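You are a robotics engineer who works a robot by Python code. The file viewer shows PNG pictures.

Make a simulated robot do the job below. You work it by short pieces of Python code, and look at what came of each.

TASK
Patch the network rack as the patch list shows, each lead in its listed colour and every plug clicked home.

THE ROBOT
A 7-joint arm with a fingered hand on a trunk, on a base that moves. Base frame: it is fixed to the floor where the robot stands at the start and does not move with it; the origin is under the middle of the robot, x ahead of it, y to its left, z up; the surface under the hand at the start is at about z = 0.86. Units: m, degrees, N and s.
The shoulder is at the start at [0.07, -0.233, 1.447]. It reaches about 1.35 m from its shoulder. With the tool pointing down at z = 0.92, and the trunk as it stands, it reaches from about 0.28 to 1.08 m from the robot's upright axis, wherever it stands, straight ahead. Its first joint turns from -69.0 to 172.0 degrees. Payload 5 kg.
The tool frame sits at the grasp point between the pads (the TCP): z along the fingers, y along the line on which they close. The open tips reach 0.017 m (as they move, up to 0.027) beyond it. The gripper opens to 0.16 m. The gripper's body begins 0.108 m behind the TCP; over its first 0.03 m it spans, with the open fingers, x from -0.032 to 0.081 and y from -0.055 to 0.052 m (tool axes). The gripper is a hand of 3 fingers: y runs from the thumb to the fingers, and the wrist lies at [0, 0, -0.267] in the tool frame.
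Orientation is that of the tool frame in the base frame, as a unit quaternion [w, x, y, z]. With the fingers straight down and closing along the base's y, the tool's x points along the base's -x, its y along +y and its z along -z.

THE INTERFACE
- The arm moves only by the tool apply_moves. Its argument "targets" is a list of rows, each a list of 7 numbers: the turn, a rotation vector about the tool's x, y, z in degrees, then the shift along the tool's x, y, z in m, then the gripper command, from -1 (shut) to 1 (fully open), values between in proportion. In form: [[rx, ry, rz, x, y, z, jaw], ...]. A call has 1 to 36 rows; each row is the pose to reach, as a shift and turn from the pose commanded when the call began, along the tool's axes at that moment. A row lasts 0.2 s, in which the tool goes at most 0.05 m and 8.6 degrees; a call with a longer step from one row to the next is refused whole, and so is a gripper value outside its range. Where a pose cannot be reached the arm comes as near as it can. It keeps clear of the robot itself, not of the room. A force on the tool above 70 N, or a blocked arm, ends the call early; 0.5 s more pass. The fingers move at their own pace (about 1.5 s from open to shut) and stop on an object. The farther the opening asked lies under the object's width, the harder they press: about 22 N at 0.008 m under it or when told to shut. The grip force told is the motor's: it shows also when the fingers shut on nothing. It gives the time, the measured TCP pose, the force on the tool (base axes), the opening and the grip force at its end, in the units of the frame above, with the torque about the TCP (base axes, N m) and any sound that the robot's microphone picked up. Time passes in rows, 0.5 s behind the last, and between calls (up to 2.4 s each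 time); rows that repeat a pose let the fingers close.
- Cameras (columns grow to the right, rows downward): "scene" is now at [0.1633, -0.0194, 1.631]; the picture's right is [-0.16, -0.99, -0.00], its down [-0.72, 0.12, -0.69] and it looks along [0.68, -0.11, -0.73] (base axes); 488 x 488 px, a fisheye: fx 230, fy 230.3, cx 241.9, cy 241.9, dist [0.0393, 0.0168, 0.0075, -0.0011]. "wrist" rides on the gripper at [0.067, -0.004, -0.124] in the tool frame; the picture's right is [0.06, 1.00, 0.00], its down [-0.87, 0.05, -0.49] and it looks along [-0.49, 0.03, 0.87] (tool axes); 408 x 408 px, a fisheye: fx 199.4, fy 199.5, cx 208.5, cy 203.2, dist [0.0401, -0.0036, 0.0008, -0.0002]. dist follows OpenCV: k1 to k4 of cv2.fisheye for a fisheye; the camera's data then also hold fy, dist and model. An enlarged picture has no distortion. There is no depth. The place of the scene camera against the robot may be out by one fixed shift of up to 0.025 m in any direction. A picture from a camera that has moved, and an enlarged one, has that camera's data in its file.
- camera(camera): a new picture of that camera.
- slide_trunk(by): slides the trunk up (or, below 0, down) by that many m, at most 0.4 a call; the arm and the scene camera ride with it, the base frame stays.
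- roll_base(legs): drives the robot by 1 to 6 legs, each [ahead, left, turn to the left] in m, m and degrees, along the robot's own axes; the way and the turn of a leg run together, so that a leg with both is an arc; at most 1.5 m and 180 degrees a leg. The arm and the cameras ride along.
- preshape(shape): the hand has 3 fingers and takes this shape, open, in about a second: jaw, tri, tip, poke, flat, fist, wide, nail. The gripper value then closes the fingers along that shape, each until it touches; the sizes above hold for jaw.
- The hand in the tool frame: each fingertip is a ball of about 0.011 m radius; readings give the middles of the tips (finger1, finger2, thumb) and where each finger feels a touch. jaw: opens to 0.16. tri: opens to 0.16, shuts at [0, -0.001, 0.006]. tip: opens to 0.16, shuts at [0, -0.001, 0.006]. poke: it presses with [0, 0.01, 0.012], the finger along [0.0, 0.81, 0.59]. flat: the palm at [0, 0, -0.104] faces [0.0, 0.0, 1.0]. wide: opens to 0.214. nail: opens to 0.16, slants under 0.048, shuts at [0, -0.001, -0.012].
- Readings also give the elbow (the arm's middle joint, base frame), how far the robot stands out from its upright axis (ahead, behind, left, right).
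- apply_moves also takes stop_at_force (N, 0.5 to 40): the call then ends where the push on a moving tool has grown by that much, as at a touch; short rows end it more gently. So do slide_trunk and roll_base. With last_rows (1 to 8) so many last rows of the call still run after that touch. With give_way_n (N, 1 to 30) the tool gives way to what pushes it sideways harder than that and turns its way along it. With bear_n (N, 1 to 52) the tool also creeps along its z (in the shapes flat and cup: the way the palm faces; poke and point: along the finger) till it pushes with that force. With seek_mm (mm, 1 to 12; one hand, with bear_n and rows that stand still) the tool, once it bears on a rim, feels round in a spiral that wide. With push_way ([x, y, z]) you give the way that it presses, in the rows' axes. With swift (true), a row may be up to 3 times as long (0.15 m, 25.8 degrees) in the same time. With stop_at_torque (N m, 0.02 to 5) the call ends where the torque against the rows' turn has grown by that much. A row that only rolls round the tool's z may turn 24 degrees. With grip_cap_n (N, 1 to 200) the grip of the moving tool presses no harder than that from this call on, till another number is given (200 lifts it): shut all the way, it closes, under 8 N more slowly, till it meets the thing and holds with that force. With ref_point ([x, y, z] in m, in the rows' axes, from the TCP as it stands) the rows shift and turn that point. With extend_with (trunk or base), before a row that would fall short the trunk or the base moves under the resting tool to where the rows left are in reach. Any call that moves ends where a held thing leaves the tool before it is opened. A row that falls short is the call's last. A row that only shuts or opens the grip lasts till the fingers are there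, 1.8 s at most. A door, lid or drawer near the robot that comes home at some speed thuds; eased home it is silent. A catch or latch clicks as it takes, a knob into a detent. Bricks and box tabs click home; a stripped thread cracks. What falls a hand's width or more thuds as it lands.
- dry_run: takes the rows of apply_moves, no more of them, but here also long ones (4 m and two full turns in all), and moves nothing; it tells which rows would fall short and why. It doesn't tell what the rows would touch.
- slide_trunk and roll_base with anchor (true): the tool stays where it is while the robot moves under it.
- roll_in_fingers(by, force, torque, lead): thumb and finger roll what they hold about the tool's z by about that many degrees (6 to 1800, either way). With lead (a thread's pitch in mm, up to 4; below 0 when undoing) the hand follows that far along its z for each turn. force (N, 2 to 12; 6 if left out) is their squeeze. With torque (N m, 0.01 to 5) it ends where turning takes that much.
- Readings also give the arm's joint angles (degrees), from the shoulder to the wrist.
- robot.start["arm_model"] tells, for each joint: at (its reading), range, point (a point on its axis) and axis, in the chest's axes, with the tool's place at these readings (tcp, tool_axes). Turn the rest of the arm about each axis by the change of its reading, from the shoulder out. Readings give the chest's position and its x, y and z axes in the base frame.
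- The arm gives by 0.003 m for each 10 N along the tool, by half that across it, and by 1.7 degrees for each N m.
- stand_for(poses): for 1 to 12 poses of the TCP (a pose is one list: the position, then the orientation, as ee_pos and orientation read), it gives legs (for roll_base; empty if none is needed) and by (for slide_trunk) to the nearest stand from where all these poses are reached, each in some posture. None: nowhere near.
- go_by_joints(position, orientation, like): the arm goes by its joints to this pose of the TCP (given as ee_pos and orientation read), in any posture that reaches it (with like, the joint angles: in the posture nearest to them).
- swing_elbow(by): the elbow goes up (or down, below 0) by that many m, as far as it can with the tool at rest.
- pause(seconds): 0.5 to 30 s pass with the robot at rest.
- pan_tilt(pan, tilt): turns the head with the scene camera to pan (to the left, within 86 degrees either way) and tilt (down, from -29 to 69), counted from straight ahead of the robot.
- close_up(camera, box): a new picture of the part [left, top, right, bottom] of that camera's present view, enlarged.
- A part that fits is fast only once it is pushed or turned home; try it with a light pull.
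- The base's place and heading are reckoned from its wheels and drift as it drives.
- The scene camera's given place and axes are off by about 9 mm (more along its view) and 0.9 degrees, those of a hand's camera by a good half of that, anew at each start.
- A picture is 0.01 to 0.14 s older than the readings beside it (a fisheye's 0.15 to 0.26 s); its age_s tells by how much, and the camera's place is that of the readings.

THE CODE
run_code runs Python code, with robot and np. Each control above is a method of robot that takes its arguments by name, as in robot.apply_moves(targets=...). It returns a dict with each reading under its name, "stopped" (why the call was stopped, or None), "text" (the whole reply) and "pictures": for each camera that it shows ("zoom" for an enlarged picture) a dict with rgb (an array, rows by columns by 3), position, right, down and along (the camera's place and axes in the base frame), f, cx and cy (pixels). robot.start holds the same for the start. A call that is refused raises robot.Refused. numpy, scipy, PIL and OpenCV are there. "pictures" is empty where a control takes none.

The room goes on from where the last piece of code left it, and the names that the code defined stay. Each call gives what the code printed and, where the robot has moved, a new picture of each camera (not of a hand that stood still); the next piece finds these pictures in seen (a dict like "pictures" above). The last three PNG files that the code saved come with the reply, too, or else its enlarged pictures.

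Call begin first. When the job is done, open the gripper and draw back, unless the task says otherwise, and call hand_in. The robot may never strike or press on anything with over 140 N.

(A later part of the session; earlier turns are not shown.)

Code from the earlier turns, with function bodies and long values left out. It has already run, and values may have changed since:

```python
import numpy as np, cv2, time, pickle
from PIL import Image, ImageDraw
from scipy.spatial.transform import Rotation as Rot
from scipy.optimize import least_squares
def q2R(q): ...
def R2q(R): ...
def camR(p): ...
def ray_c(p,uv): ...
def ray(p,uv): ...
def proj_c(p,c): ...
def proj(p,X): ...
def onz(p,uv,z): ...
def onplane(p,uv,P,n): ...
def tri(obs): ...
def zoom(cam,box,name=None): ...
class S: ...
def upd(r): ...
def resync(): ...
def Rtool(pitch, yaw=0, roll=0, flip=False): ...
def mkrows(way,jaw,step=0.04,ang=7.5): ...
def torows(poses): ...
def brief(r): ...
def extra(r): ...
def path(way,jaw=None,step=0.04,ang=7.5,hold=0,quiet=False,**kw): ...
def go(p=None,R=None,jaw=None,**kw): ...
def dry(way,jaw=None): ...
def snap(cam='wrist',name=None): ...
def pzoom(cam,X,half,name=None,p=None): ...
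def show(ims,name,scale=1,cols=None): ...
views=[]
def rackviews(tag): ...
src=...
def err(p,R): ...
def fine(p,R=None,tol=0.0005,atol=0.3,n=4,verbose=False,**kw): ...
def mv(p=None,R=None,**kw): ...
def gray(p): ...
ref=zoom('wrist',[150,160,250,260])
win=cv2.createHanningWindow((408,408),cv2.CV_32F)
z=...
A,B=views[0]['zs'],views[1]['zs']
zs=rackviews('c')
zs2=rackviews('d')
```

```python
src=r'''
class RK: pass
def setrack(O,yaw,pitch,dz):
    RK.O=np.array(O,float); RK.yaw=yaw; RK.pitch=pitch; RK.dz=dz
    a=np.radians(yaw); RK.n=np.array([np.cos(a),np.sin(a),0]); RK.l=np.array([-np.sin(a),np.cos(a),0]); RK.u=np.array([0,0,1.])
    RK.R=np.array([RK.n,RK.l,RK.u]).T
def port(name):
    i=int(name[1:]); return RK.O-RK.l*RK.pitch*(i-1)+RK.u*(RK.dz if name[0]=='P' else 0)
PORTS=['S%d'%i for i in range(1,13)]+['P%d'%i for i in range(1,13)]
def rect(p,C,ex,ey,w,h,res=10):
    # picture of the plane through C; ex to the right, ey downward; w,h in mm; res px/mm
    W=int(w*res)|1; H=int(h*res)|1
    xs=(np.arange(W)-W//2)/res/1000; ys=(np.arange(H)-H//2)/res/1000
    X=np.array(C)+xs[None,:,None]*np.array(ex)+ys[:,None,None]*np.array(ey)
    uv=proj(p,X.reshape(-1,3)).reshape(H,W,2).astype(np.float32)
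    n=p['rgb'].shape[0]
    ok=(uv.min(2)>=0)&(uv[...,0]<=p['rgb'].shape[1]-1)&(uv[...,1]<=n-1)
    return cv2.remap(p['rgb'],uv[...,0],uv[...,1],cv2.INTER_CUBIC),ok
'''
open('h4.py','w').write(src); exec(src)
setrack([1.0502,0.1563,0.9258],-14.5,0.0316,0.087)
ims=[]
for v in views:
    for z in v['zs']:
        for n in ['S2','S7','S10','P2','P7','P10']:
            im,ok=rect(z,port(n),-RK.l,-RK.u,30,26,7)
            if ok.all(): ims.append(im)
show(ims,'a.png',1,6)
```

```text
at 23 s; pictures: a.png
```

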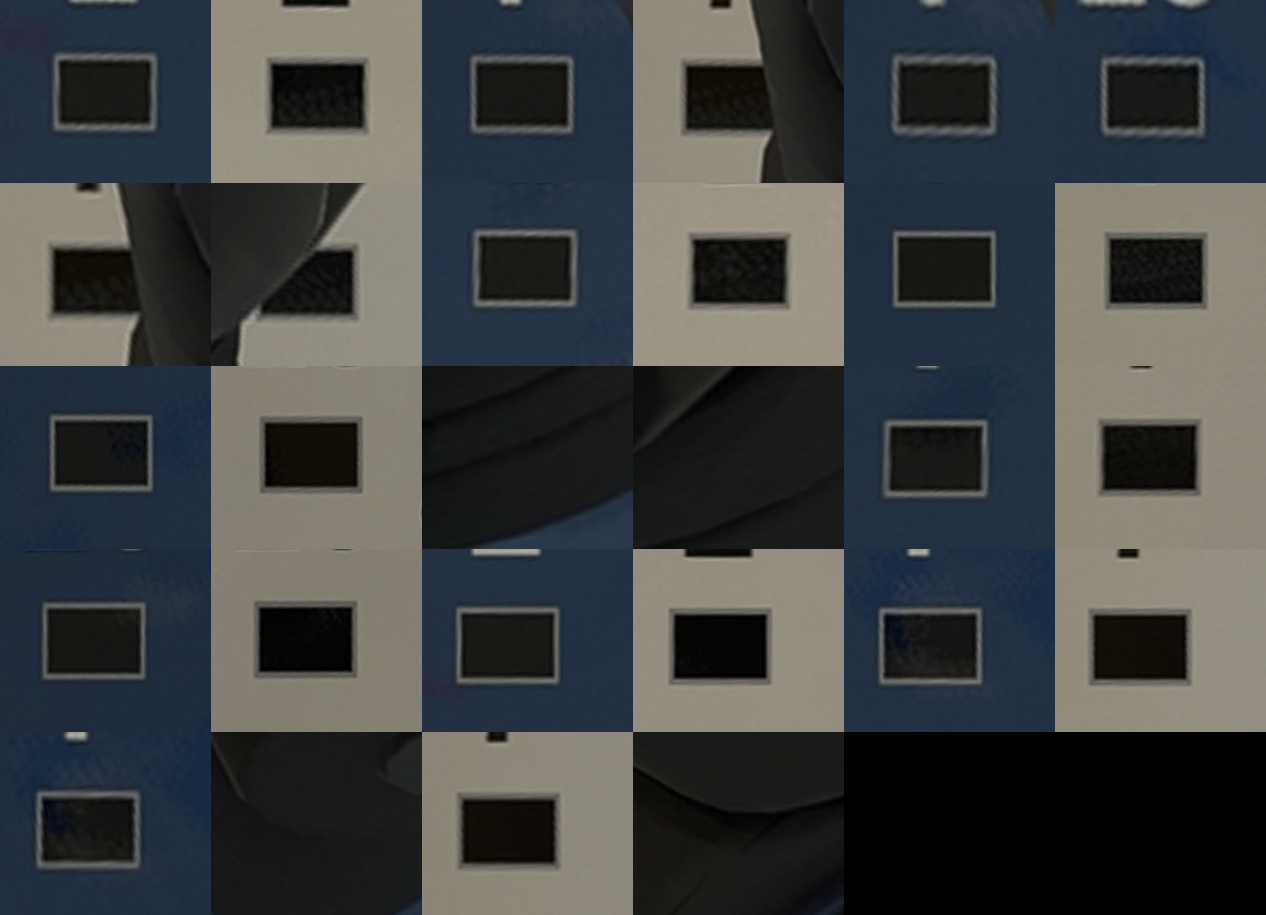

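```python
src=r'''
def porttpl(kind,res=8):
    W=int(20*res)|1; H=int(16*res)|1
    x=np.abs(np.arange(W)-W//2)[None,:]/res; y=np.abs(np.arange(H)-H//2)[:,None]/res
    box=lambda a,b: np.clip((a-x)*res+.5,0,1)*np.clip((b-y)*res+.5,0,1)
    bg,fr,inn=(48,110,28) if kind=='S' else (145,115,15)
    t=bg+(fr-bg)*box(7.35,5.35)+(inn-fr)*box(6.65,4.65)
    return cv2.GaussianBlur(t.astype(np.float32),(0,0),0.25*res)
TPL={k:porttpl(k) for k in 'SP'}
def subpix(m):
    j,i=np.unravel_index(m.argmax(),m.shape); 
    if not(0<i<m.shape[1]-1 and 0<j<m.shape[0]-1): return i,j,0
    dx=.5*(m[j,i-1]-m[j,i+1])/(m[j,i-1]-2*m[j,i]+m[j,i+1]); dy=.5*(m[j-1,i]-m[j+1,i])/(m[j-1,i]-2*m[j,i]+m[j+1,i])
    return i+dx,j+dy,m[j,i]
def findports(p,names=PORTS,search=7,thr={'S':0.75,'P':0.96}):
    out={}; res=8
    for n in names:
        C=port(n); uv=proj(p,C)
        if not(5<uv[0]<p['rgb'].shape[1]-5 and 5<uv[1]<p['rgb'].shape[0]-5): continue
        im,ok=rect(p,C,-RK.l,-RK.u,20+2*search,16+2*search,res)
        g=cv2.cvtColor(im,cv2.COLOR_RGB2GRAY).astype(np.float32); t=TPL[n[0]]
        m=cv2.matchTemplate(g,t,cv2.TM_CCOEFF_NORMED); i,j,s=subpix(m)
        if s<thr[n[0]] or not ok[int(j):int(j)+t.shape[0],int(i):int(i)+t.shape[1]].all(): continue
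        dx=(i-m.shape[1]//2)/res/1000; dy=(j-m.shape[0]//2)/res/1000
        out[n]=(proj(p,C-RK.l*dx-RK.u*dy),s,dx*1000,dy*1000)
    return out
'''
open('h5.py','w').write(src); exec(src)
for tag,p,R in [('e',[0.88,0.02,1.08],Rtool(10,yaw=-15)),('f',[0.86,0.0,1.05],Rtool(35,yaw=-15,roll=25)),('g',[0.86,0.05,1.05],Rtool(35,yaw=-15,roll=-25)),('h',[0.88,0.12,1.04],Rtool(45,yaw=-40)),('i',[0.88,-0.10,1.0],Rtool(40,yaw=-15)),('j',[0.80,0.0,1.05],Rtool(60,yaw=-15))]:
    r=mv(p,R,hold=2); rackviews(tag)
for v in views:
    v['obs']=[]
    for z in v['zs']:
        for n,o in findports(z,search=9).items(): v['obs'].append((n,ray_c(z,o[0]),o[1]))
    print(v['tag'],[(n,round(float(s),2)) for n,_,s in v['obs']])
```

```text
p=[0.8819 0.019  1.0776] F=[0.2 0.  0.8] M=[-0.01 -0.03 -0.01] gap=0.1597 g=0.0 stop=None ['mean force: [-0.65, -0.24, 0.12]', "joints allow a turn about the tool's z of: [90.0, -270.0]"]
p=[0.8606 0.0023 1.0514] F=[0.3 0.2 0. ] M=[0.01 0.   0.01] gap=0.1597 g=0.1 stop=None ['mean force: [0.44, 0.11, 0.41]', "joints allow a turn about the tool's z of: [90.0, -280.0]"]
p=[0.8586 0.0491 1.0505] F=[ 0.7  0.2 -0.4] M=[-0.04  0.02 -0.01] gap=0.1597 g=0.0 stop=None ['mean force: [-0.15, -0.56, 0.1]', "joints allow a turn about the tool's z of: [70.0, -280.0]"]
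p=[0.8807 0.1212 1.0423] F=[ 0.6 -1.2  0.1] M=[-0.01  0.01  0.01] gap=0.1597 g=0.1 stop=None ['mean force: [0.3, 0.15, 0.06]', "joints allow a turn about the tool's z of: [40.0, -310.0]"]
p=[ 0.876  -0.1015  0.9975] F=[ 1.2  0.  -0.8] M=[ 0.   -0.01 -0.02] gap=0.1597 g=0.0 stop=None ['mean force: [0.08, 0.39, -0.02]', "joints allow a turn about the tool's z of: [80.0, -280.0]"]
p=[ 0.8021 -0.0016  1.0509] F=[ 0.3 -0.3 -0.5] M=[ 0.   -0.01  0.03] gap=0.1597 g=0.0 stop=None ['mean force: [0.39, -0.01, 0.25]', "joints allow a turn about the tool's z of: [20.0, -320.0]"]
a [('S1', 0.96), ('S2', 0.98), ('S3', 0.98), ('S4', 0.98), ('S5', 0.98), ('P1', 1.0), ('P2', 1.0), ('P3', 1.0), ('P4', 1.0), ('P5', 1.0), ('S4', 0.98), ('S5', 0.98), ('S6', 0.98), ('S7', 0.98), ('P4', 1.0), ('P5', 1.0), ('P6', 1.0), ('S7', 0.96), ('S10', 0.96), ('S11', 0.97), ('S12', 0.97), ('P11', 1.0)]
b [('S1', 0.97), ('S2', 0.99), ('S3', 0.98), ('S4', 0.98), ('S5', 0.98), ('P1', 1.0), ('P2', 1.0), ('P3', 1.0), ('P4', 1.0), ('P5', 1.0), ('S5', 0.97), ('S6', 0.97), ('S7', 0.98), ('S8', 0.98), ('P5', 1.0), ('P6', 1.0), ('P7', 1.0), ('P8', 1.0), ('S8', 0.98), ('S9', 0.97), ('S10', 0.98), ('S11', 0.97), ('P8', 1.0), ('P9', 1.0), ('P10', 1.0)]
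c [('S4', 0.95), ('S5', 0.96), ('S6', 0.97), ('P4', 1.0), ('P5', 1.0), ('P6', 1.0), ('S4', 0.97), ('S5', 0.98), ('S6', 0.98), ('S7', 0.98), ('S8', 0.98), ('S9', 0.98), ('P4', 1.0), ('P5', 1.0), ('P6', 1.0), ('P7', 1.0), ('P8', 1.0), ('P9', 1.0), ('S9', 0.98), ('S10', 0.98), ('P9', 1.0), ('P10', 1.0), ('P11', 0.99)]
d [('S1', 0.98), ('S2', 0.98), ('S3', 0.98), ('S4', 0.98), ('P1', 1.0), ('P2', 1.0), ('P3', 1.0), ('P4', 0.99), ('S5', 0.98), ('S6', 0.98), ('S7', 0.97), ('S8', 0.98), ('P5', 1.0), ('P6', 1.0), ('P7', 1.0), ('S7', 0.97), ('S8', 0.98), ('S9', 0.81), ('S12', 0.98), ('P7', 1.0), ('P8', 1.0)]
e [('S1', 0.83), ('S2', 0.96), ('S3', 0.95), ('S4', 0.96), ('S5', 0.96), ('P2', 1.0), ('P3', 1.0), ('P4', 1.0), ('P5', 1.0), ('S4', 0.97), ('S5', 0.97), ('S6', 0.97), ('S7', 0.96), ('S8', 0.96), ('P5', 1.0), ('P6', 1.0), ('P7', 1.0), ('P8', 1.0), ('S8', 0.97), ('S9', 0.96), ('S10', 0.96), ('S11', 0.96), ('S12', 0.96), ('P8', 1.0), ('P9', 1.0), ('P10', 0.99), ('P11', 0.99)]
f [('S1', 0.98), ('S2', 0.97), ('S3', 0.98), ('S4', 0.98), ('S5', 0.99), ('P1', 1.0), ('P2', 1.0), ('P3', 1.0), ('P4', 1.0), ('P5', 1.0), ('P6', 1.0), ('S4', 0.99), ('S5', 0.98), ('S6', 0.98), ('S7', 0.98), ('S8', 0.98), ('P5', 1.0), ('P6', 1.0), ('P7', 1.0), ('P8', 1.0), ('P9', 1.0), ('S8', 0.98), ('S9', 0.98), ('S10', 0.97), ('S11', 0.98), ('P8', 1.0), ('P9', 1.0), ('P10', 1.0), ('P11', 1.0)]
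g [('S2', 0.82), ('S3', 0.98), ('S4', 0.98), ('S5', 0.98), ('P1', 1.0), ('P2', 1.0), ('P3', 1.0), ('P4', 1.0), ('S5', 0.98), ('S6', 0.98), ('S7', 0.98), ('S8', 0.98), ('S9', 0.98), ('P4', 1.0), ('P5', 1.0), ('P6', 1.0), ('P7', 1.0), ('S8', 0.99), ('S9', 0.98), ('S10', 0.98), ('S11', 0.98), ('S12', 0.98), ('P6', 1.0), ('P7', 1.0), ('P8', 1.0), ('P9', 1.0), ('P10', 1.0), ('P11', 1.0)]
h [('S1', 0.98), ('S2', 0.98), ('S3', 0.98), ('S4', 0.98), ('S5', 0.98), ('P2', 1.0), ('P3', 1.0), ('P4', 1.0), ('P5', 1.0), ('S4', 0.98), ('S5', 0.98), ('S6', 0.99), ('S7', 0.98), ('S8', 0.98), ('S9', 0.97), ('P4', 1.0), ('P5', 1.0), ('P6', 1.0), ('P7', 1.0), ('P8', 1.0), ('S6', 0.98), ('S7', 0.98), ('S8', 0.98), ('S9', 0.97), ('S10', 0.97), ('S11', 0.97), ('S12', 0.96), ('P6', 1.0), ('P7', 1.0), ('P8', 1.0), ('P9', 1.0), ('P10', 1.0), ('P11', 1.0), ('P12', 1.0)]
i [('S1', 0.94), ('S2', 0.96), ('P1', 1.0), ('S6', 0.98), ('S7', 0.97), ('S8', 0.99), ('P7', 1.0), ('P8', 1.0), ('S8', 0.98), ('S9', 0.97), ('S10', 0.97), ('S11', 0.97), ('P9', 0.99), ('P10', 1.0), ('P11', 1.0)]
j [('S1', 0.98), ('S2', 0.98), ('S3', 0.98), ('S4', 0.98), ('S5', 0.98), ('P2', 1.0), ('P3', 1.0), ('P4', 1.0), ('P5', 1.0), ('S4', 0.98), ('S5', 0.98), ('S6', 0.98), ('S7', 0.99), ('S8', 0.98), ('S9', 0.98), ('P4', 1.0), ('P5', 1.0), ('P6', 1.0), ('P7', 1.0), ('P8', 1.0), ('S7', 0.99), ('S8', 0.98), ('S9', 0.98), ('S10', 0.98), ('S11', 0.98), ('S12', 0.98), ('P7', 1.0), ('P8', 1.0), ('P9', 1.0), ('P10', 1.0), ('P11', 1.0), ('P12', 1.0)]
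at 33 s; pictures: scene, wrist, 103_zoom.png, 104_zoom.png, 105_zoom.png
```

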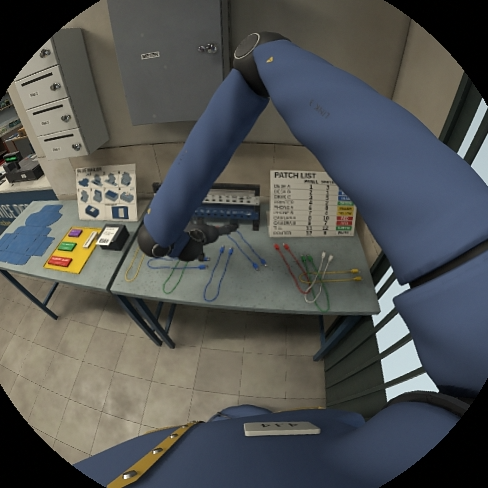

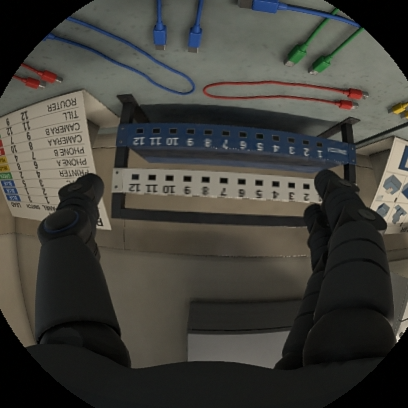

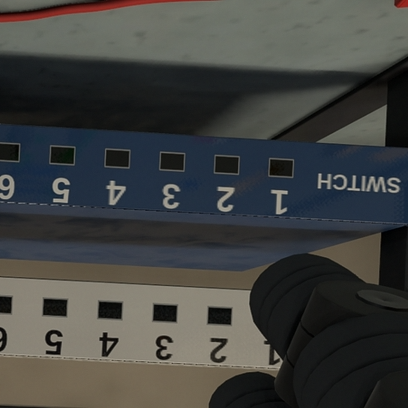

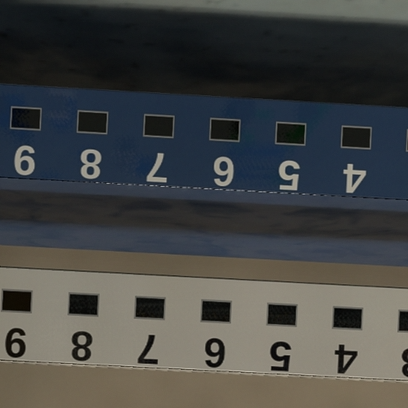

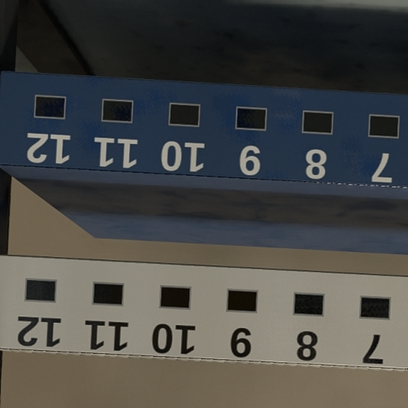

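```python
for v in views:
    f=v['full']; print(v['tag'],f['tR'].T@(f['position']-f['tp']), np.degrees(Rot.from_matrix(f['tR'].T@camR(f)).as_rotvec()))
CT0=np.mean([v['full']['tR'].T@(v['full']['position']-v['full']['tp']) for v in views],0)
CR0=Rot.from_matrix([v['full']['tR'].T@camR(v['full']) for v in views]).mean().as_matrix()
def ba_res(x,full=False):
    setrack(x[:3],x[3],x[4],x[5]); dt=x[6:9]; dR=Rot.from_rotvec(x[9:12]).as_matrix(); sc=x[12]; res=[]; pr=[]
    for k,v in enumerate(views):
        e=x[13+6*k:19+6*k]; f=v['full']; Rc=camR(f); pc=np.array(f['position'])
        R=Rot.from_rotvec(e[3:]).as_matrix()@Rc@dR; p=pc+Rc@dt+e[:3]
        ob=[o for o in v['obs'] if o[2]>0.94]
        X=np.array([port(o[0]) for o in ob]); d=np.array([o[1] for o in ob])
        c=(X-p)@R; c[:,:2]*=(1+sc); c/=np.linalg.norm(c,axis=1)[:,None]
        res.append((c-d).ravel()/0.0004)
        pr.append(np.r_[e[:3]/0.0008,e[3:]/np.radians(0.15)])
    if full: return res,pr
    return np.concatenate(res+pr+[dt/0.005,x[9:12]/np.radians(0.6),[sc/0.00001]])
x0=np.r_[1.0502,0.1563,0.9258,-14.5,0.0316,0.087,np.zeros(7+6*len(views))]
s=least_squares(ba_res,x0,x_scale='jac'); x=s.x
cov=np.linalg.inv(s.jac.T@s.jac); sd=np.sqrt(np.diag(cov))
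print(x[:6],sd[:6]); print('dt',x[6:9],sd[6:9],'dR',np.degrees(x[9:12]),np.degrees(sd[9:12]))
res,pr=ba_res(x,True)
for k,v in enumerate(views): print(v['tag'],np.sqrt(np.mean(res[k]**2)).round(2),x[13+6*k:16+6*k]*1000,np.degrees(x[16+6*k:19+6*k]))
print(x[4],x[5])
```

```text
a [ 0.0654 -0.0037 -0.1247] [-23.7104 -22.0632  84.4012]
b [ 0.0679 -0.0039 -0.1245] [-23.5749 -22.2894  84.3898]
c [ 0.0668 -0.0048 -0.1248] [-23.616  -22.127   84.2225]
d [ 0.0681 -0.002  -0.1232] [-23.656  -22.1127  84.3485]
e [ 0.0688 -0.004  -0.1239] [-23.7163 -22.1546  84.342 ]
f [ 0.0674 -0.0016 -0.1242] [-23.5091 -22.1483  84.2558]
g [ 0.0679 -0.005  -0.1257] [-23.6267 -22.2558  84.3483]
h [ 0.0682 -0.0047 -0.1242] [-23.5223 -22.175   84.3609]
i [ 0.0666 -0.0017 -0.1238] [-23.7418 -22.1946  84.2869]
j [ 0.0686 -0.0042 -0.1255] [-23.4526 -22.0369  84.3665]
[  1.0524   0.1557   0.9301 -14.8578   0.0312   0.0856] [0.001  0.001  0.001  0.1212 0.0001 0.0003]
dt [0.0012 0.0022 0.0034] [0.001  0.0009 0.0012] dR [-0.4184 -0.2866  0.0061] [0.0562 0.117  0.065 ]
a 0.11 [-0.8551  0.3338  0.3985] [-0.0587  0.0208 -0.0225]
b 0.27 [ 0.2471  0.7564 -0.8326] [-0.0372  0.0565  0.0686]
c 0.12 [ 0.263   1.0909 -0.5326] [ 0.0118 -0.0334  0.0398]
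d 0.41 [ 0.0325 -1.3489  0.3831] [ 0.0205 -0.035  -0.0789]
e 0.2 [-0.4947  0.7399  0.3069] [0.0691 0.0192 0.0239]
f 0.21 [-0.2318 -1.7552 -0.4587] [ 0.0236 -0.0674 -0.0607]
g 0.14 [ 0.0545  0.6746 -0.2276] [0.0094 0.0798 0.0517]
h 0.26 [0.4224 1.1756 0.3222] [-0.0326 -0.013  -0.0725]
i 0.22 [-0.8068 -0.731   0.1693] [-0.0622  0.0199  0.0271]
j 0.22 [ 1.3688 -0.9362  0.4714] [ 0.0822 -0.043  -0.0486]
0.031200397601627235 0.08555198529176475
at 33 s; pictures: none, as the robot has not moved
```

```python
CAL=dict(dt=x[6:9].copy(),dR=Rot.from_rotvec(x[9:12]).as_matrix(),rack=x[:6].copy(),CT0=CT0,CR0=CR0)
pickle.dump(CAL,open('cal.pkl','wb'))
src=r'''
CTt=CAL['CT0']+CAL['CR0']@CAL['dt']; CRt=CAL['CR0']@CAL['dR']   # camera in the tool frame
def setcam(p,pos,R):
    q=dict(p); q['position']=np.array(pos,float); q['right'],q['down'],q['along']=R[:,0].copy(),R[:,1].copy(),R[:,2].copy(); return q
def fix(p):
    Rc=camR(p); R1=Rc@CAL['dR']; p1=np.array(p['position'])+Rc@CAL['dt']
    R2=S.R@CRt; p2=S.p+S.R@CTt
    q=setcam(p,(p1+p2)/2,Rot.from_matrix([R1,R2]).mean().as_matrix()); q['tp']=S.p.copy(); q['tR']=S.R.copy(); q['tips']=np.array(S.r['fingertips']); return q
def intool(p): return setcam(p,CTt,CRt)
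def wsnap(): return fix(snap('wrist'))
def wz(X,half=34,name=None,tool=False):
    base=dict(f=199.4,fy=199.5,cx=208.5,cy=203.2,dist=[0.0401,-0.0036,0.0008,-0.0002],model='fisheye')
    c=setcam(base,CTt,CRt) if tool else setcam(base,S.p+S.R@CTt,S.R@CRt)
    u,v=proj(c,np.array(X,float)); W=408
    l=min(max(u-half,0),W-2*half); t=min(max(v-half,0),W-2*half)
    return fix(zoom('wrist',[l,t,l+2*half,t+2*half],name))
'''
open('h6.py','w').write(src); exec(src)
r=mv([0.86,0.10,0.97],Rtool(10,yaw=-15),hold=2)
f=wsnap(); 
for sh in ['tri','tip','nail']:
    r=upd(robot.preshape(shape=sh)); print(sh,r['fingertips'],r['finger_gap'])
r=upd(robot.preshape(shape='tip'))
a=wz([0.93,0.155,0.865],34); b=wz([0.865,0.085,0.865],34)
show([f,a,b],'a.png',1.3)
```

```text
p=[0.8596 0.1012 0.9693] F=[-0.1  0.1 -0.9] M=[0.02 0.02 0.03] gap=0.1597 g=0.2 stop=None ['mean force: [0.22, 0.21, -0.23]', "joints allow a turn about the tool's z of: [90.0, -280.0]"]
tri [[0.016, 0.0901, 0.0061], [-0.0144, 0.0902, 0.0062], [-0.0008, -0.0912, 0.0051]] 0.1597
tip [[0.016, 0.0901, 0.0061], [-0.0144, 0.0902, 0.0062], [-0.0008, -0.0912, 0.0051]] 0.1597
nail [[0.016, 0.0901, 0.0061], [-0.0144, 0.0902, 0.0062], [-0.0008, -0.0912, 0.0051]] 0.1597
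at 39 s; pictures: scene, wrist, a.png
```

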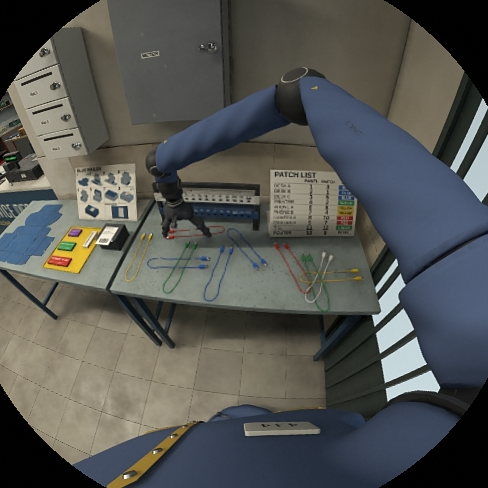

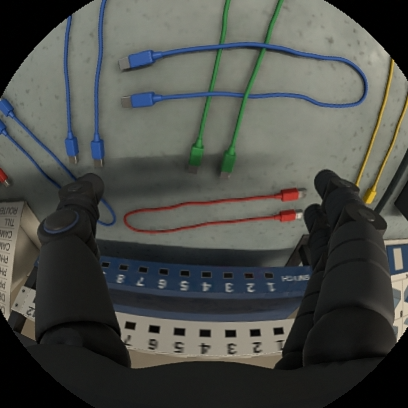

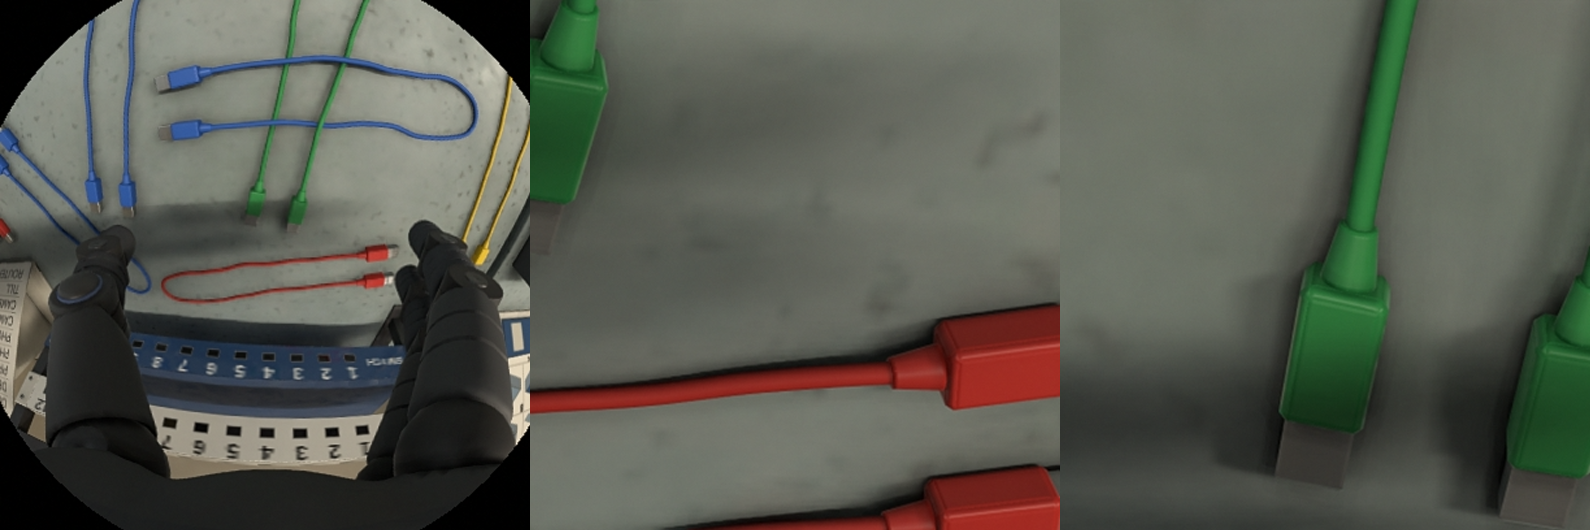

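```python
ims=[]; FT={}
for sh in ['jaw','tri','tip','nail']:
    r=upd(robot.preshape(shape=sh)); S.jaw=1
    for j in [-0.3,-0.55,-0.7,-0.82,-1]:
        r=go(jaw=j,hold=1,quiet=True); print(sh,j,r['finger_gap'],r['gripper_force'],r['fingertips'])
        FT[sh,j]=r['fingertips']
        if j==-0.82: ims.append(wz([0,0,-0.02],90,tool=True))
    r=go(jaw=0,hold=1,quiet=True)
show(ims,'a.png',1,4)
```

```text
jaw -0.3 0.0554 0.0 [[0.0149, 0.0374, 0.0072], [-0.015, 0.0381, 0.0064], [-0.0002, -0.0408, 0.0047]]
jaw -0.55 0.0363 0.2 [[0.0151, 0.0285, 0.0056], [-0.0152, 0.0287, 0.0065], [0.0001, -0.0293, 0.0048]]
jaw -0.7 0.0228 0.1 [[0.0148, 0.0209, 0.0059], [-0.0147, 0.0205, 0.0058], [-0.0007, -0.0212, 0.0042]]
jaw -0.82 0.0144 0.1 [[0.0148, 0.0174, 0.006], [-0.0157, 0.017, 0.0062], [0.0005, -0.0194, 0.0051]]
jaw -1 0.0 21.5 [[0.0151, 0.0051, 0.0057], [-0.0148, 0.0053, 0.0047], [0.0001, -0.0052, 0.0027]]
tri -0.3 0.0567 0.1 [[0.0152, 0.0382, 0.0058], [-0.0156, 0.0378, 0.0064], [0.0003, -0.041, 0.0046]]
tri -0.55 0.0353 0.0 [[0.0151, 0.0283, 0.0069], [-0.015, 0.0287, 0.0073], [0.0006, -0.0305, 0.0052]]
tri -0.7 0.0233 0.0 [[0.0151, 0.0231, 0.0062], [-0.0147, 0.0227, 0.0058], [-0.0001, -0.0228, 0.0053]]
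tri -0.82 0.0141 0.2 [[0.0154, 0.0164, 0.006], [-0.0149, 0.0174, 0.0057], [-0.0005, -0.0181, 0.0051]]
tri -1 0.0001 21.9 [[0.0155, 0.0037, 0.0049], [-0.0142, 0.0037, 0.0046], [0.0006, -0.0047, 0.0022]]
tip -0.3 0.0565 0.0 [[0.0146, 0.0377, 0.0057], [-0.0149, 0.0382, 0.0058], [-0.0003, -0.039, 0.004]]
tip -0.55 0.0347 0.1 [[0.0147, 0.0278, 0.0068], [-0.0145, 0.0284, 0.0068], [-0.0007, -0.0299, 0.0048]]
tip -0.7 0.0251 0.1 [[0.0149, 0.0225, 0.0059], [-0.0143, 0.0225, 0.0052], [0.0005, -0.0233, 0.0051]]
tip -0.82 0.0135 0.0 [[0.0154, 0.0156, 0.0056], [-0.015, 0.0154, 0.0058], [0.0012, -0.0157, 0.0043]]
tip -1 0.0004 22.0 [[0.0157, 0.0061, 0.0052], [-0.0147, 0.0054, 0.005], [0.0, -0.0025, 0.0034]]
nail -0.3 0.0564 0.2 [[0.0149, 0.0378, -0.006], [-0.0148, 0.0384, -0.0061], [-0.0004, -0.0391, -0.0046]]
nail -0.55 0.0361 0.0 [[0.0155, 0.0278, -0.0114], [-0.0155, 0.0278, -0.0127], [-0.0002, -0.03, -0.0131]]
nail -0.7 0.0235 0.1 [[0.0159, 0.0218, -0.0124], [-0.0151, 0.0219, -0.0119], [0.0002, -0.0236, -0.0123]]
nail -0.82 0.0134 0.1 [[0.0147, 0.0174, -0.0117], [-0.0151, 0.0166, -0.0118], [-0.0001, -0.0195, -0.0145]]
nail -1 0.0 22.1 [[0.0148, 0.0043, -0.0132], [-0.0147, 0.0043, -0.014], [0.0004, -0.0064, -0.0159]]
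at 79 s; pictures: scene, wrist, a.png
```

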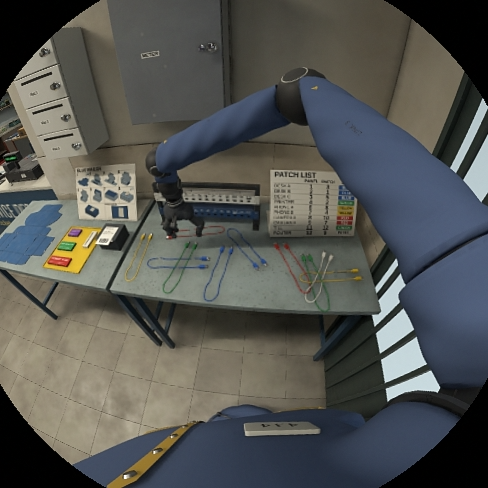

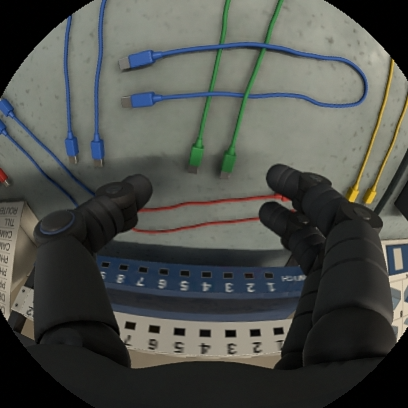

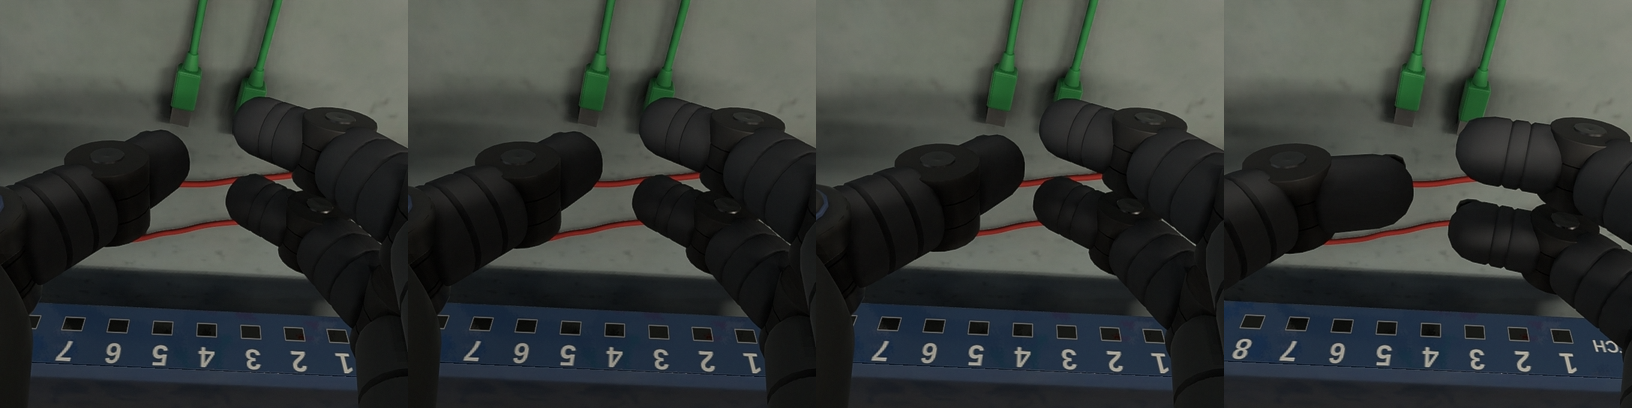

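```python
r=upd(robot.preshape(shape='jaw')); S.jaw=1
f=wsnap()
print(onz(f,(141,100),0.87),onz(f,(140,60),0.87))
G=onz(f,(141,100),0.868)
pv=[]
for p,R in [(G+[0.07,0,0.06],Rtool(0)),(G+[0.0,0,0.05],Rtool(25)),(G+[0.0,0.01,0.09],Rtool(0,roll=20))]:
    mv(p,R,hold=2); pv.append(wz(G,45))
show(pv,'a.png',1.5)
```

```text
[0.798  0.0418 0.87  ] [0.7577 0.0535 0.87  ]
p=[0.8673 0.0414 0.9282] F=[0.6 0.2 0.2] M=[0.02 0.   0.02] gap=0.1601 g=0.0 stop=None ['mean force: [-0.33, -0.28, -0.08]', "joints allow a turn about the tool's z of: [110.0, -250.0]"]
p=[0.8002 0.0406 0.9184] F=[-0.2 -0.6 -0.3] M=[0.   0.02 0.02] gap=0.1601 g=0.0 stop=None ['mean force: [-0.19, -0.29, 0.6]', "joints allow a turn about the tool's z of: [90.0, -270.0]"]
p=[0.797  0.052  0.9584] F=[0.5 0.2 0.3] M=[-0.02  0.01  0.  ] gap=0.1601 g=0.0 stop=None ['mean force: [-0.33, 0.42, 0.27]', "joints allow a turn about the tool's z of: [110.0, -260.0]"]
at 84 s; pictures: scene, wrist, a.png
```

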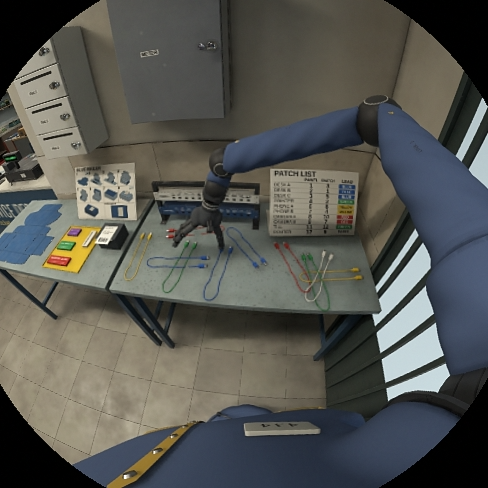

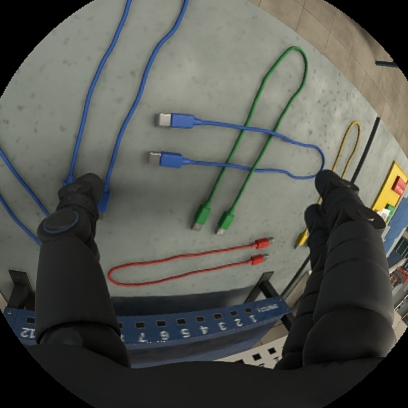

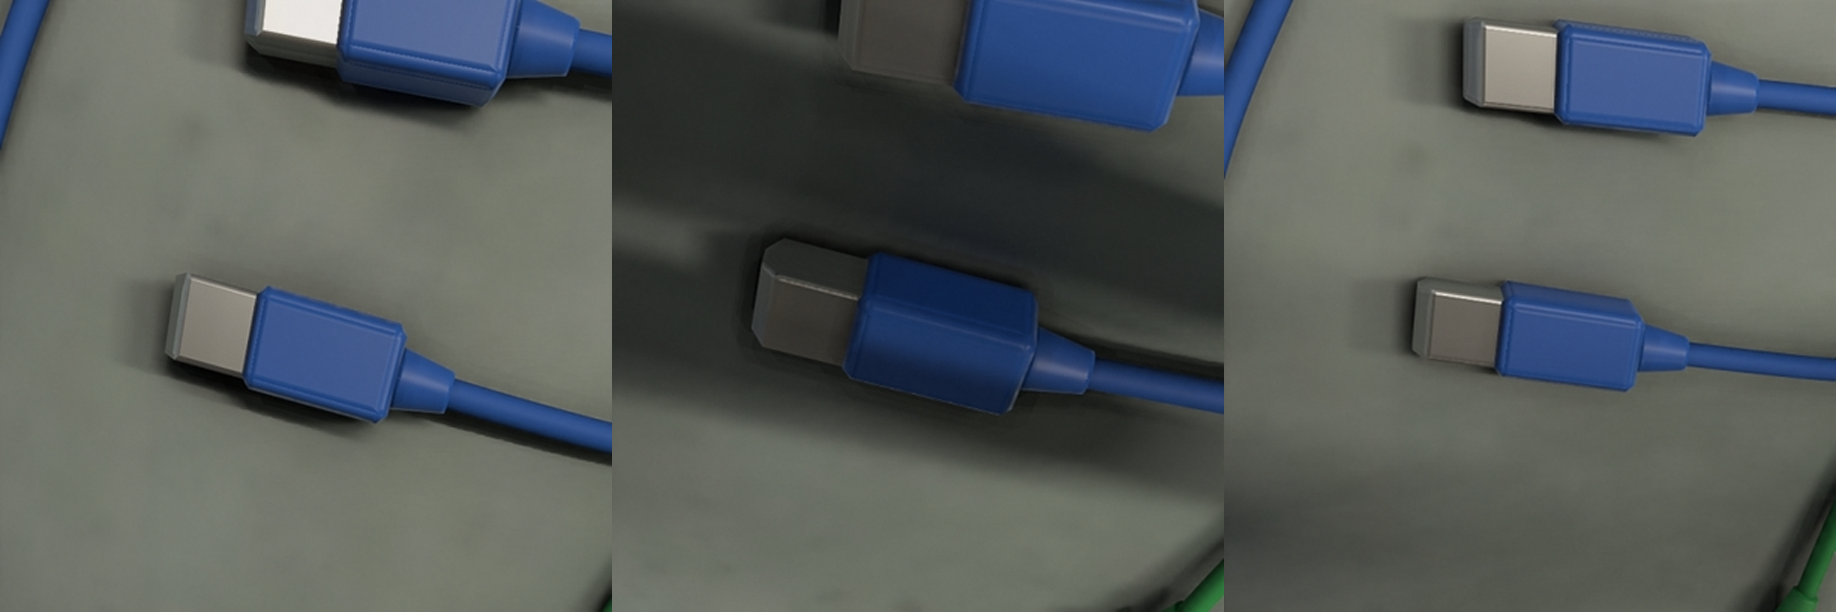

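```python
P=lambda k,u,v:(pv[k],((u-612*k+.5)/1.5-.5,(v+.5)/1.5-.5))
print('cone end',tri([P(0,451,392),P(1,1092,372),P(2,1687,354)]))
print('tip top corner near',tri([P(0,188,276),P(1,778,278),P(2,1433,293)]))
print('tip top corner far',tri([P(0,174,357),P(1,766,344),P(2,1427,358)]))
print('tip/body near',tri([P(0,257,295),P(1,858,299),P(2,1501,302)]))
C=tri([P(0,451,392),P(1,1092,372),P(2,1687,354)])[0]
T1=tri([P(0,188,276),P(1,778,278),P(2,1433,293)])[0];T2=tri([P(0,174,357),P(1,766,344),P(2,1427,358)])[0]
ax=(T1+T2)/2-C; ax[2]=0; L=np.linalg.norm(ax); ax/=L; lt=np.cross([0,0,1],ax); print(ax,L)
mid=C+ax*0.022
def grid(im,res,step=5):
    im=im.copy(); H,W=im.shape[:2]
    for k in range(-40,41,step):
        x=W//2+int(k*res); y=H//2+int(k*res)
        if 0<=x<W: cv2.line(im,(x,0),(x,14 if k else 30),(255,255,0),1); cv2.line(im,(x,H-14),(x,H),(255,255,0),1)
        if 0<=y<H: cv2.line(im,(0,y),(14 if k else 30,y),(255,255,0),1); cv2.line(im,(W-14,y),(W,y),(255,255,0),1)
    return im
ims=[grid(rect(p,mid+[0,0,0.006],ax,-lt,56,34,10)[0],10) for p in pv]+[grid(rect(p,mid,ax,-lt,56,34,10)[0],10) for p in pv]
show(ims,'a.png',1,3)
for p in pv: d=mid-p['position']; print(d@ax,d@lt,d[2])
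```

```text
cone end (array([0.8027, 0.0651, 0.8688]), [0.000556191877857719, 0.00046680569688437127, 0.0009663097481444025])
tip top corner near (array([0.7896, 0.022 , 0.8702]), [0.0006093913890546829, 0.0004921799826590645, 0.0010056169414130885])
tip top corner far (array([0.8005, 0.02  , 0.8702]), [0.000543022535297408, 0.0005385132817047055, 0.0009213766830780693])
tip/body near (array([0.7914, 0.0326, 0.8709]), [0.0006441499258441557, 0.00029142728043520715, 0.0009076992038501651])
[-0.1705 -0.9854  0.    ] 0.044797568371371915
-0.0037857831938566413 -0.004723923440808646 -0.18128658688645904
-0.023548960737418877 0.10602284460160202 -0.13350411863936773
-0.04614102412271463 0.058708917852278907 -0.20407438274717582
at 84 s; pictures: a.png
```

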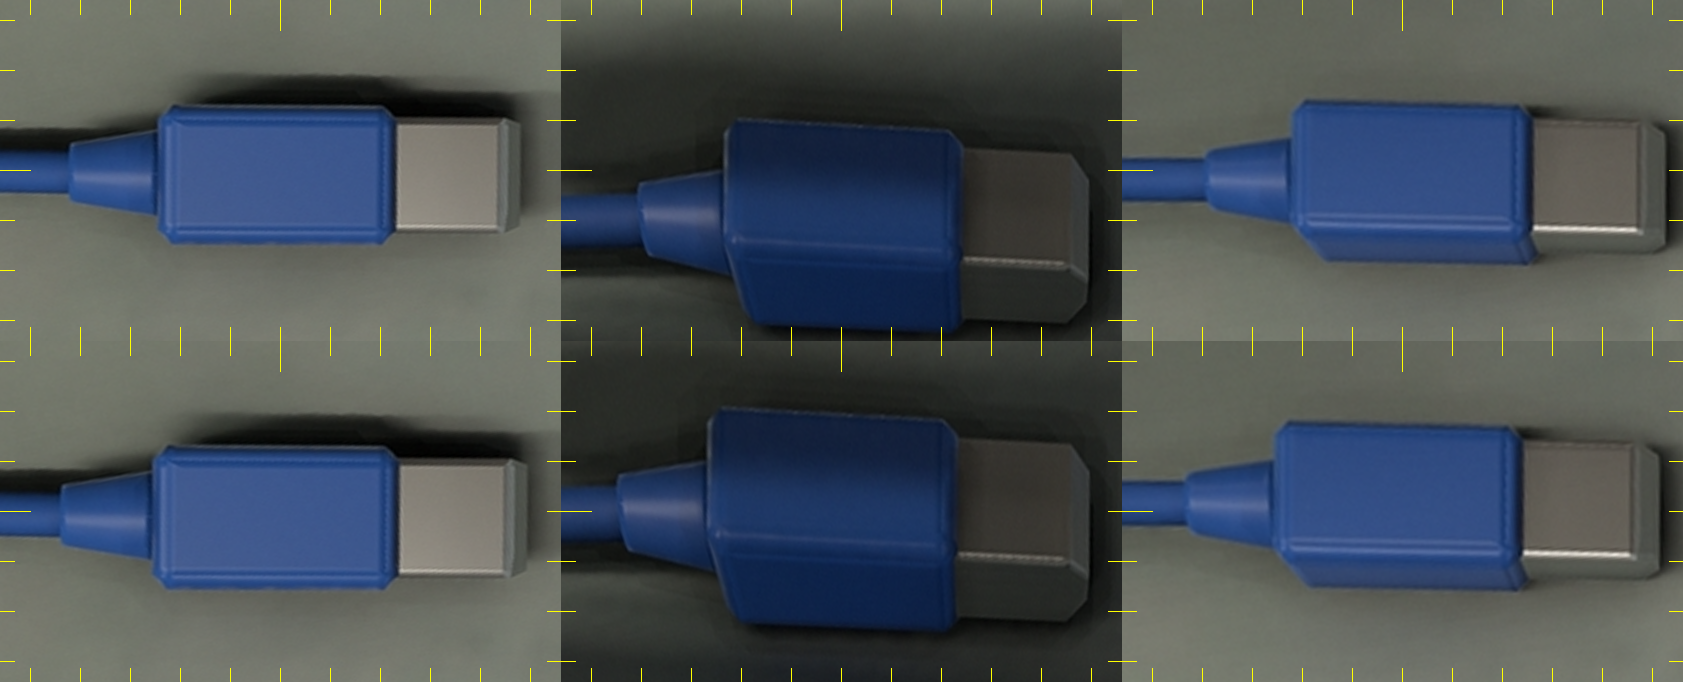

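```python
src=r'''
ZT=0.862
def wtiles(centres,half=60):
    return [wz(X,half) for X in centres]
def ortho(pics,x0=0.55,x1=1.10,y0=-0.62,y1=0.42,res=1.4,z=None,maskhand=True):
    z=ZT+0.005 if z is None else z
    W=int((y1-y0)*1000*res); H=int((x1-x0)*1000*res)
    ys=y1-np.arange(W)/res/1000; xs=x1-np.arange(H)/res/1000
    X=np.stack([np.repeat(xs[:,None],W,1),np.repeat(ys[None,:],H,0),np.full((H,W),z)],-1).reshape(-1,3)
    out=np.zeros((H,W,3),np.uint8); best=np.zeros((H,W))
    for p in pics:
        c=(X-p['position'])@camR(p); uv=proj_c(p,c).reshape(H,W,2).astype(np.float32); n=p['rgb'].shape[0]
        d=np.linalg.norm(c,axis=1); sc=(p['f']/d*np.abs(p['position'][2]-z)/d).reshape(H,W)
        ok=(uv.min(2)>1)&(uv.max(2)<n-2)&(c[:,2].reshape(H,W)>0)
        if 'tR' in p and maskhand:
            t=(X-p['position'])@p['tR']; t=t@CRt; base=dict(f=199.4,fy=199.5,cx=208.5,cy=203.2,dist=[0.0401,-0.0036,0.0008,-0.0002],model='fisheye')
            w=proj_c(base,t).reshape(H,W,2)
            ok&=(w[...,1]<335)&((w[...,1]<160)|((w[...,0]>130)&(w[...,0]<280)))&(np.hypot(w[...,0]-208,w[...,1]-203)<215)
        im=cv2.remap(p['rgb'],uv[...,0],uv[...,1],cv2.INTER_LINEAR); m=ok&(sc>best); out[m]=im[m]; best[m]=sc[m]
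    for x in np.arange(np.ceil(x0*20)/20,x1,0.05):
        v=int((x1-x)*1000*res); cv2.line(out,(0,v),(10,v),(255,255,0),1); cv2.putText(out,'%.2f'%x,(12,v+4),0,0.4,(255,255,0),1)
        for y in np.arange(np.ceil(y0*20)/20,y1,0.05): cv2.circle(out,(int((y1-y)*1000*res),v),1,(255,255,0),-1)
    for y in np.arange(np.ceil(y0*20)/20,y1,0.05):
        u=int((y1-y)*1000*res); cv2.line(out,(u,0),(u,10),(255,255,0),1); cv2.putText(out,'%.2f'%y,(u-16,22),0,0.4,(255,255,0),1)
    return out
def wquad():
    return [fix(zoom('wrist',b)) for b in ([40,20,210,190],[200,20,370,190],[120,160,290,330])]
'''
open('h7.py','w').write(src); exec(src)
pics=[]
for y in (0.22,0.02,-0.18,-0.38):
    mv([0.84+0.25*y,y,1.06],Rtool(0,yaw=-15),hold=2,quiet=True); pics+=wquad()
Image.fromarray(ortho(pics)).save('a.png')
```

```text
p=[ 0.7764 -0.2432  1.0608] F=[-0.1  0.4 -0.6] M=[ 0.03 -0.03  0.03] gap=0.1601 g=0.1 stop=stopped in row 4: the arm was blocked (forearm on something outside); the commanded pose is now the measured one ["joints allow a turn about the tool's z of: [100.0, -250.0]", 'the forearm leant on something, up to 43 N', 'stops so far: 1', 'stopped in row 4: the arm was blocked (forearm on something outside); the commanded pose is now the measured one']
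at 91 s; pictures: scene, wrist, a.png
```

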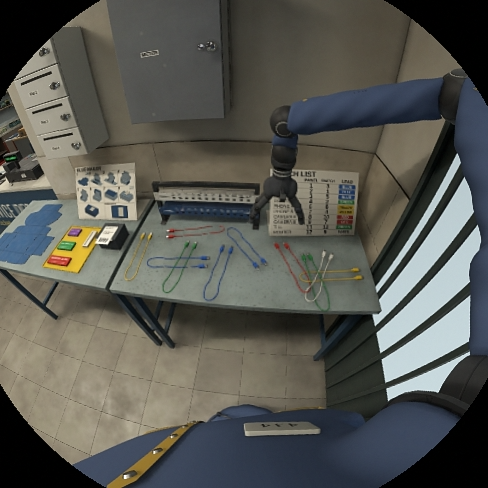

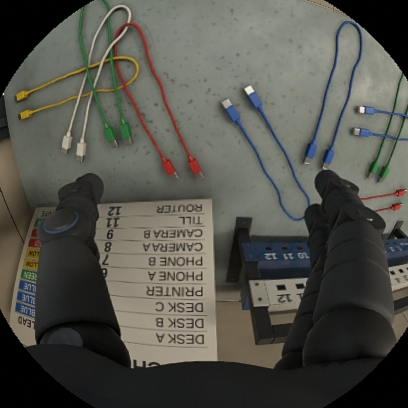

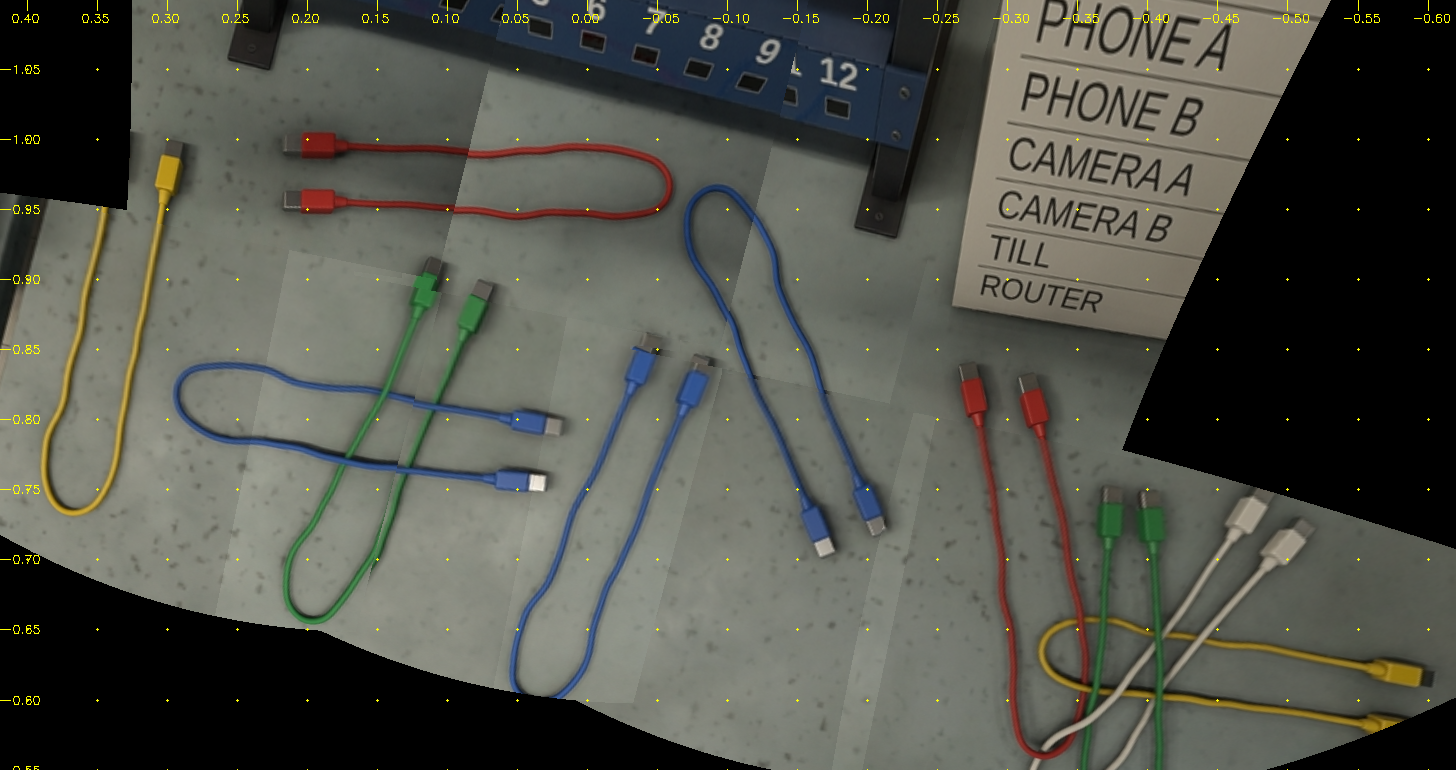

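```python
print(S.r['text'])
ELB_HIT=np.array(S.r['elbow'])
r=mv([0.80,-0.05,1.06],hold=1,step=0.02); print(r['elbow'],r['joint angles'])
r=upd(robot.pan_tilt(pan=-55,tilt=25)); a=snap('scene'); 
r=upd(robot.pan_tilt(pan=40,tilt=35)); b=snap('scene')
r=upd(robot.pan_tilt(pan=-9.4,tilt=46))
show([a,b],'a.png',1.7)
```

```text
clock: 91.2
ee_pos: [0.7764, -0.2432, 1.0608]
orientation: [-0.001, 0.133, 0.991, 0.002]
force: [-0.1, 0.4, -0.6]
moment: [0.03, -0.03, 0.03]
finger_gap: 0.1601
gripper_force: 0.1
shape: jaw
fingertips: [[0.014, 0.0907, 0.0068], [-0.0149, 0.0915, 0.0069], [0.0, -0.0921, 0.005]]
joint angles: [111.1, 36.8, -124.8, 102.9, -65.1, 11.5, 78.8]
elbow: [0.5159, -0.5452, 1.5897]
joints allow a turn about the tool's z of: [100.0, -250.0]
the forearm leant on something, up to 43 N
trunk travel left (down, up): [-0.833, 0.107]
robot x, y, heading: [0.0008, -0.0021, -0.1]
stands out: [0.832, 0.28, 0.28, 0.649]
chest position: [0.007, -0.0048, 1.4414]
chest axes: [[1.0, 0.0007, -0.0049], [-0.0006, 1.0, 0.0032], [0.0049, -0.0032, 1.0]]
head pan, tilt: [-9.4, 46.2]
stops so far: 1
stopped in row 4: the arm was blocked (forearm on something outside); the commanded pose is now the measured one
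p=[ 0.7986 -0.0501  1.0616] F=[ 0.7 -0.3 -0.9] M=[-0.01 -0.01  0.01] gap=0.1601 g=0.1 stop=None ["joints allow a turn about the tool's z of: [80.0, -270.0]", 'stops so far: 1']
[0.5903, -0.3953, 1.5835] [107.0, 20.1, -118.6, 95.5, -66.0, 13.6, 89.7]
at 99 s; pictures: scene, wrist, a.png
```

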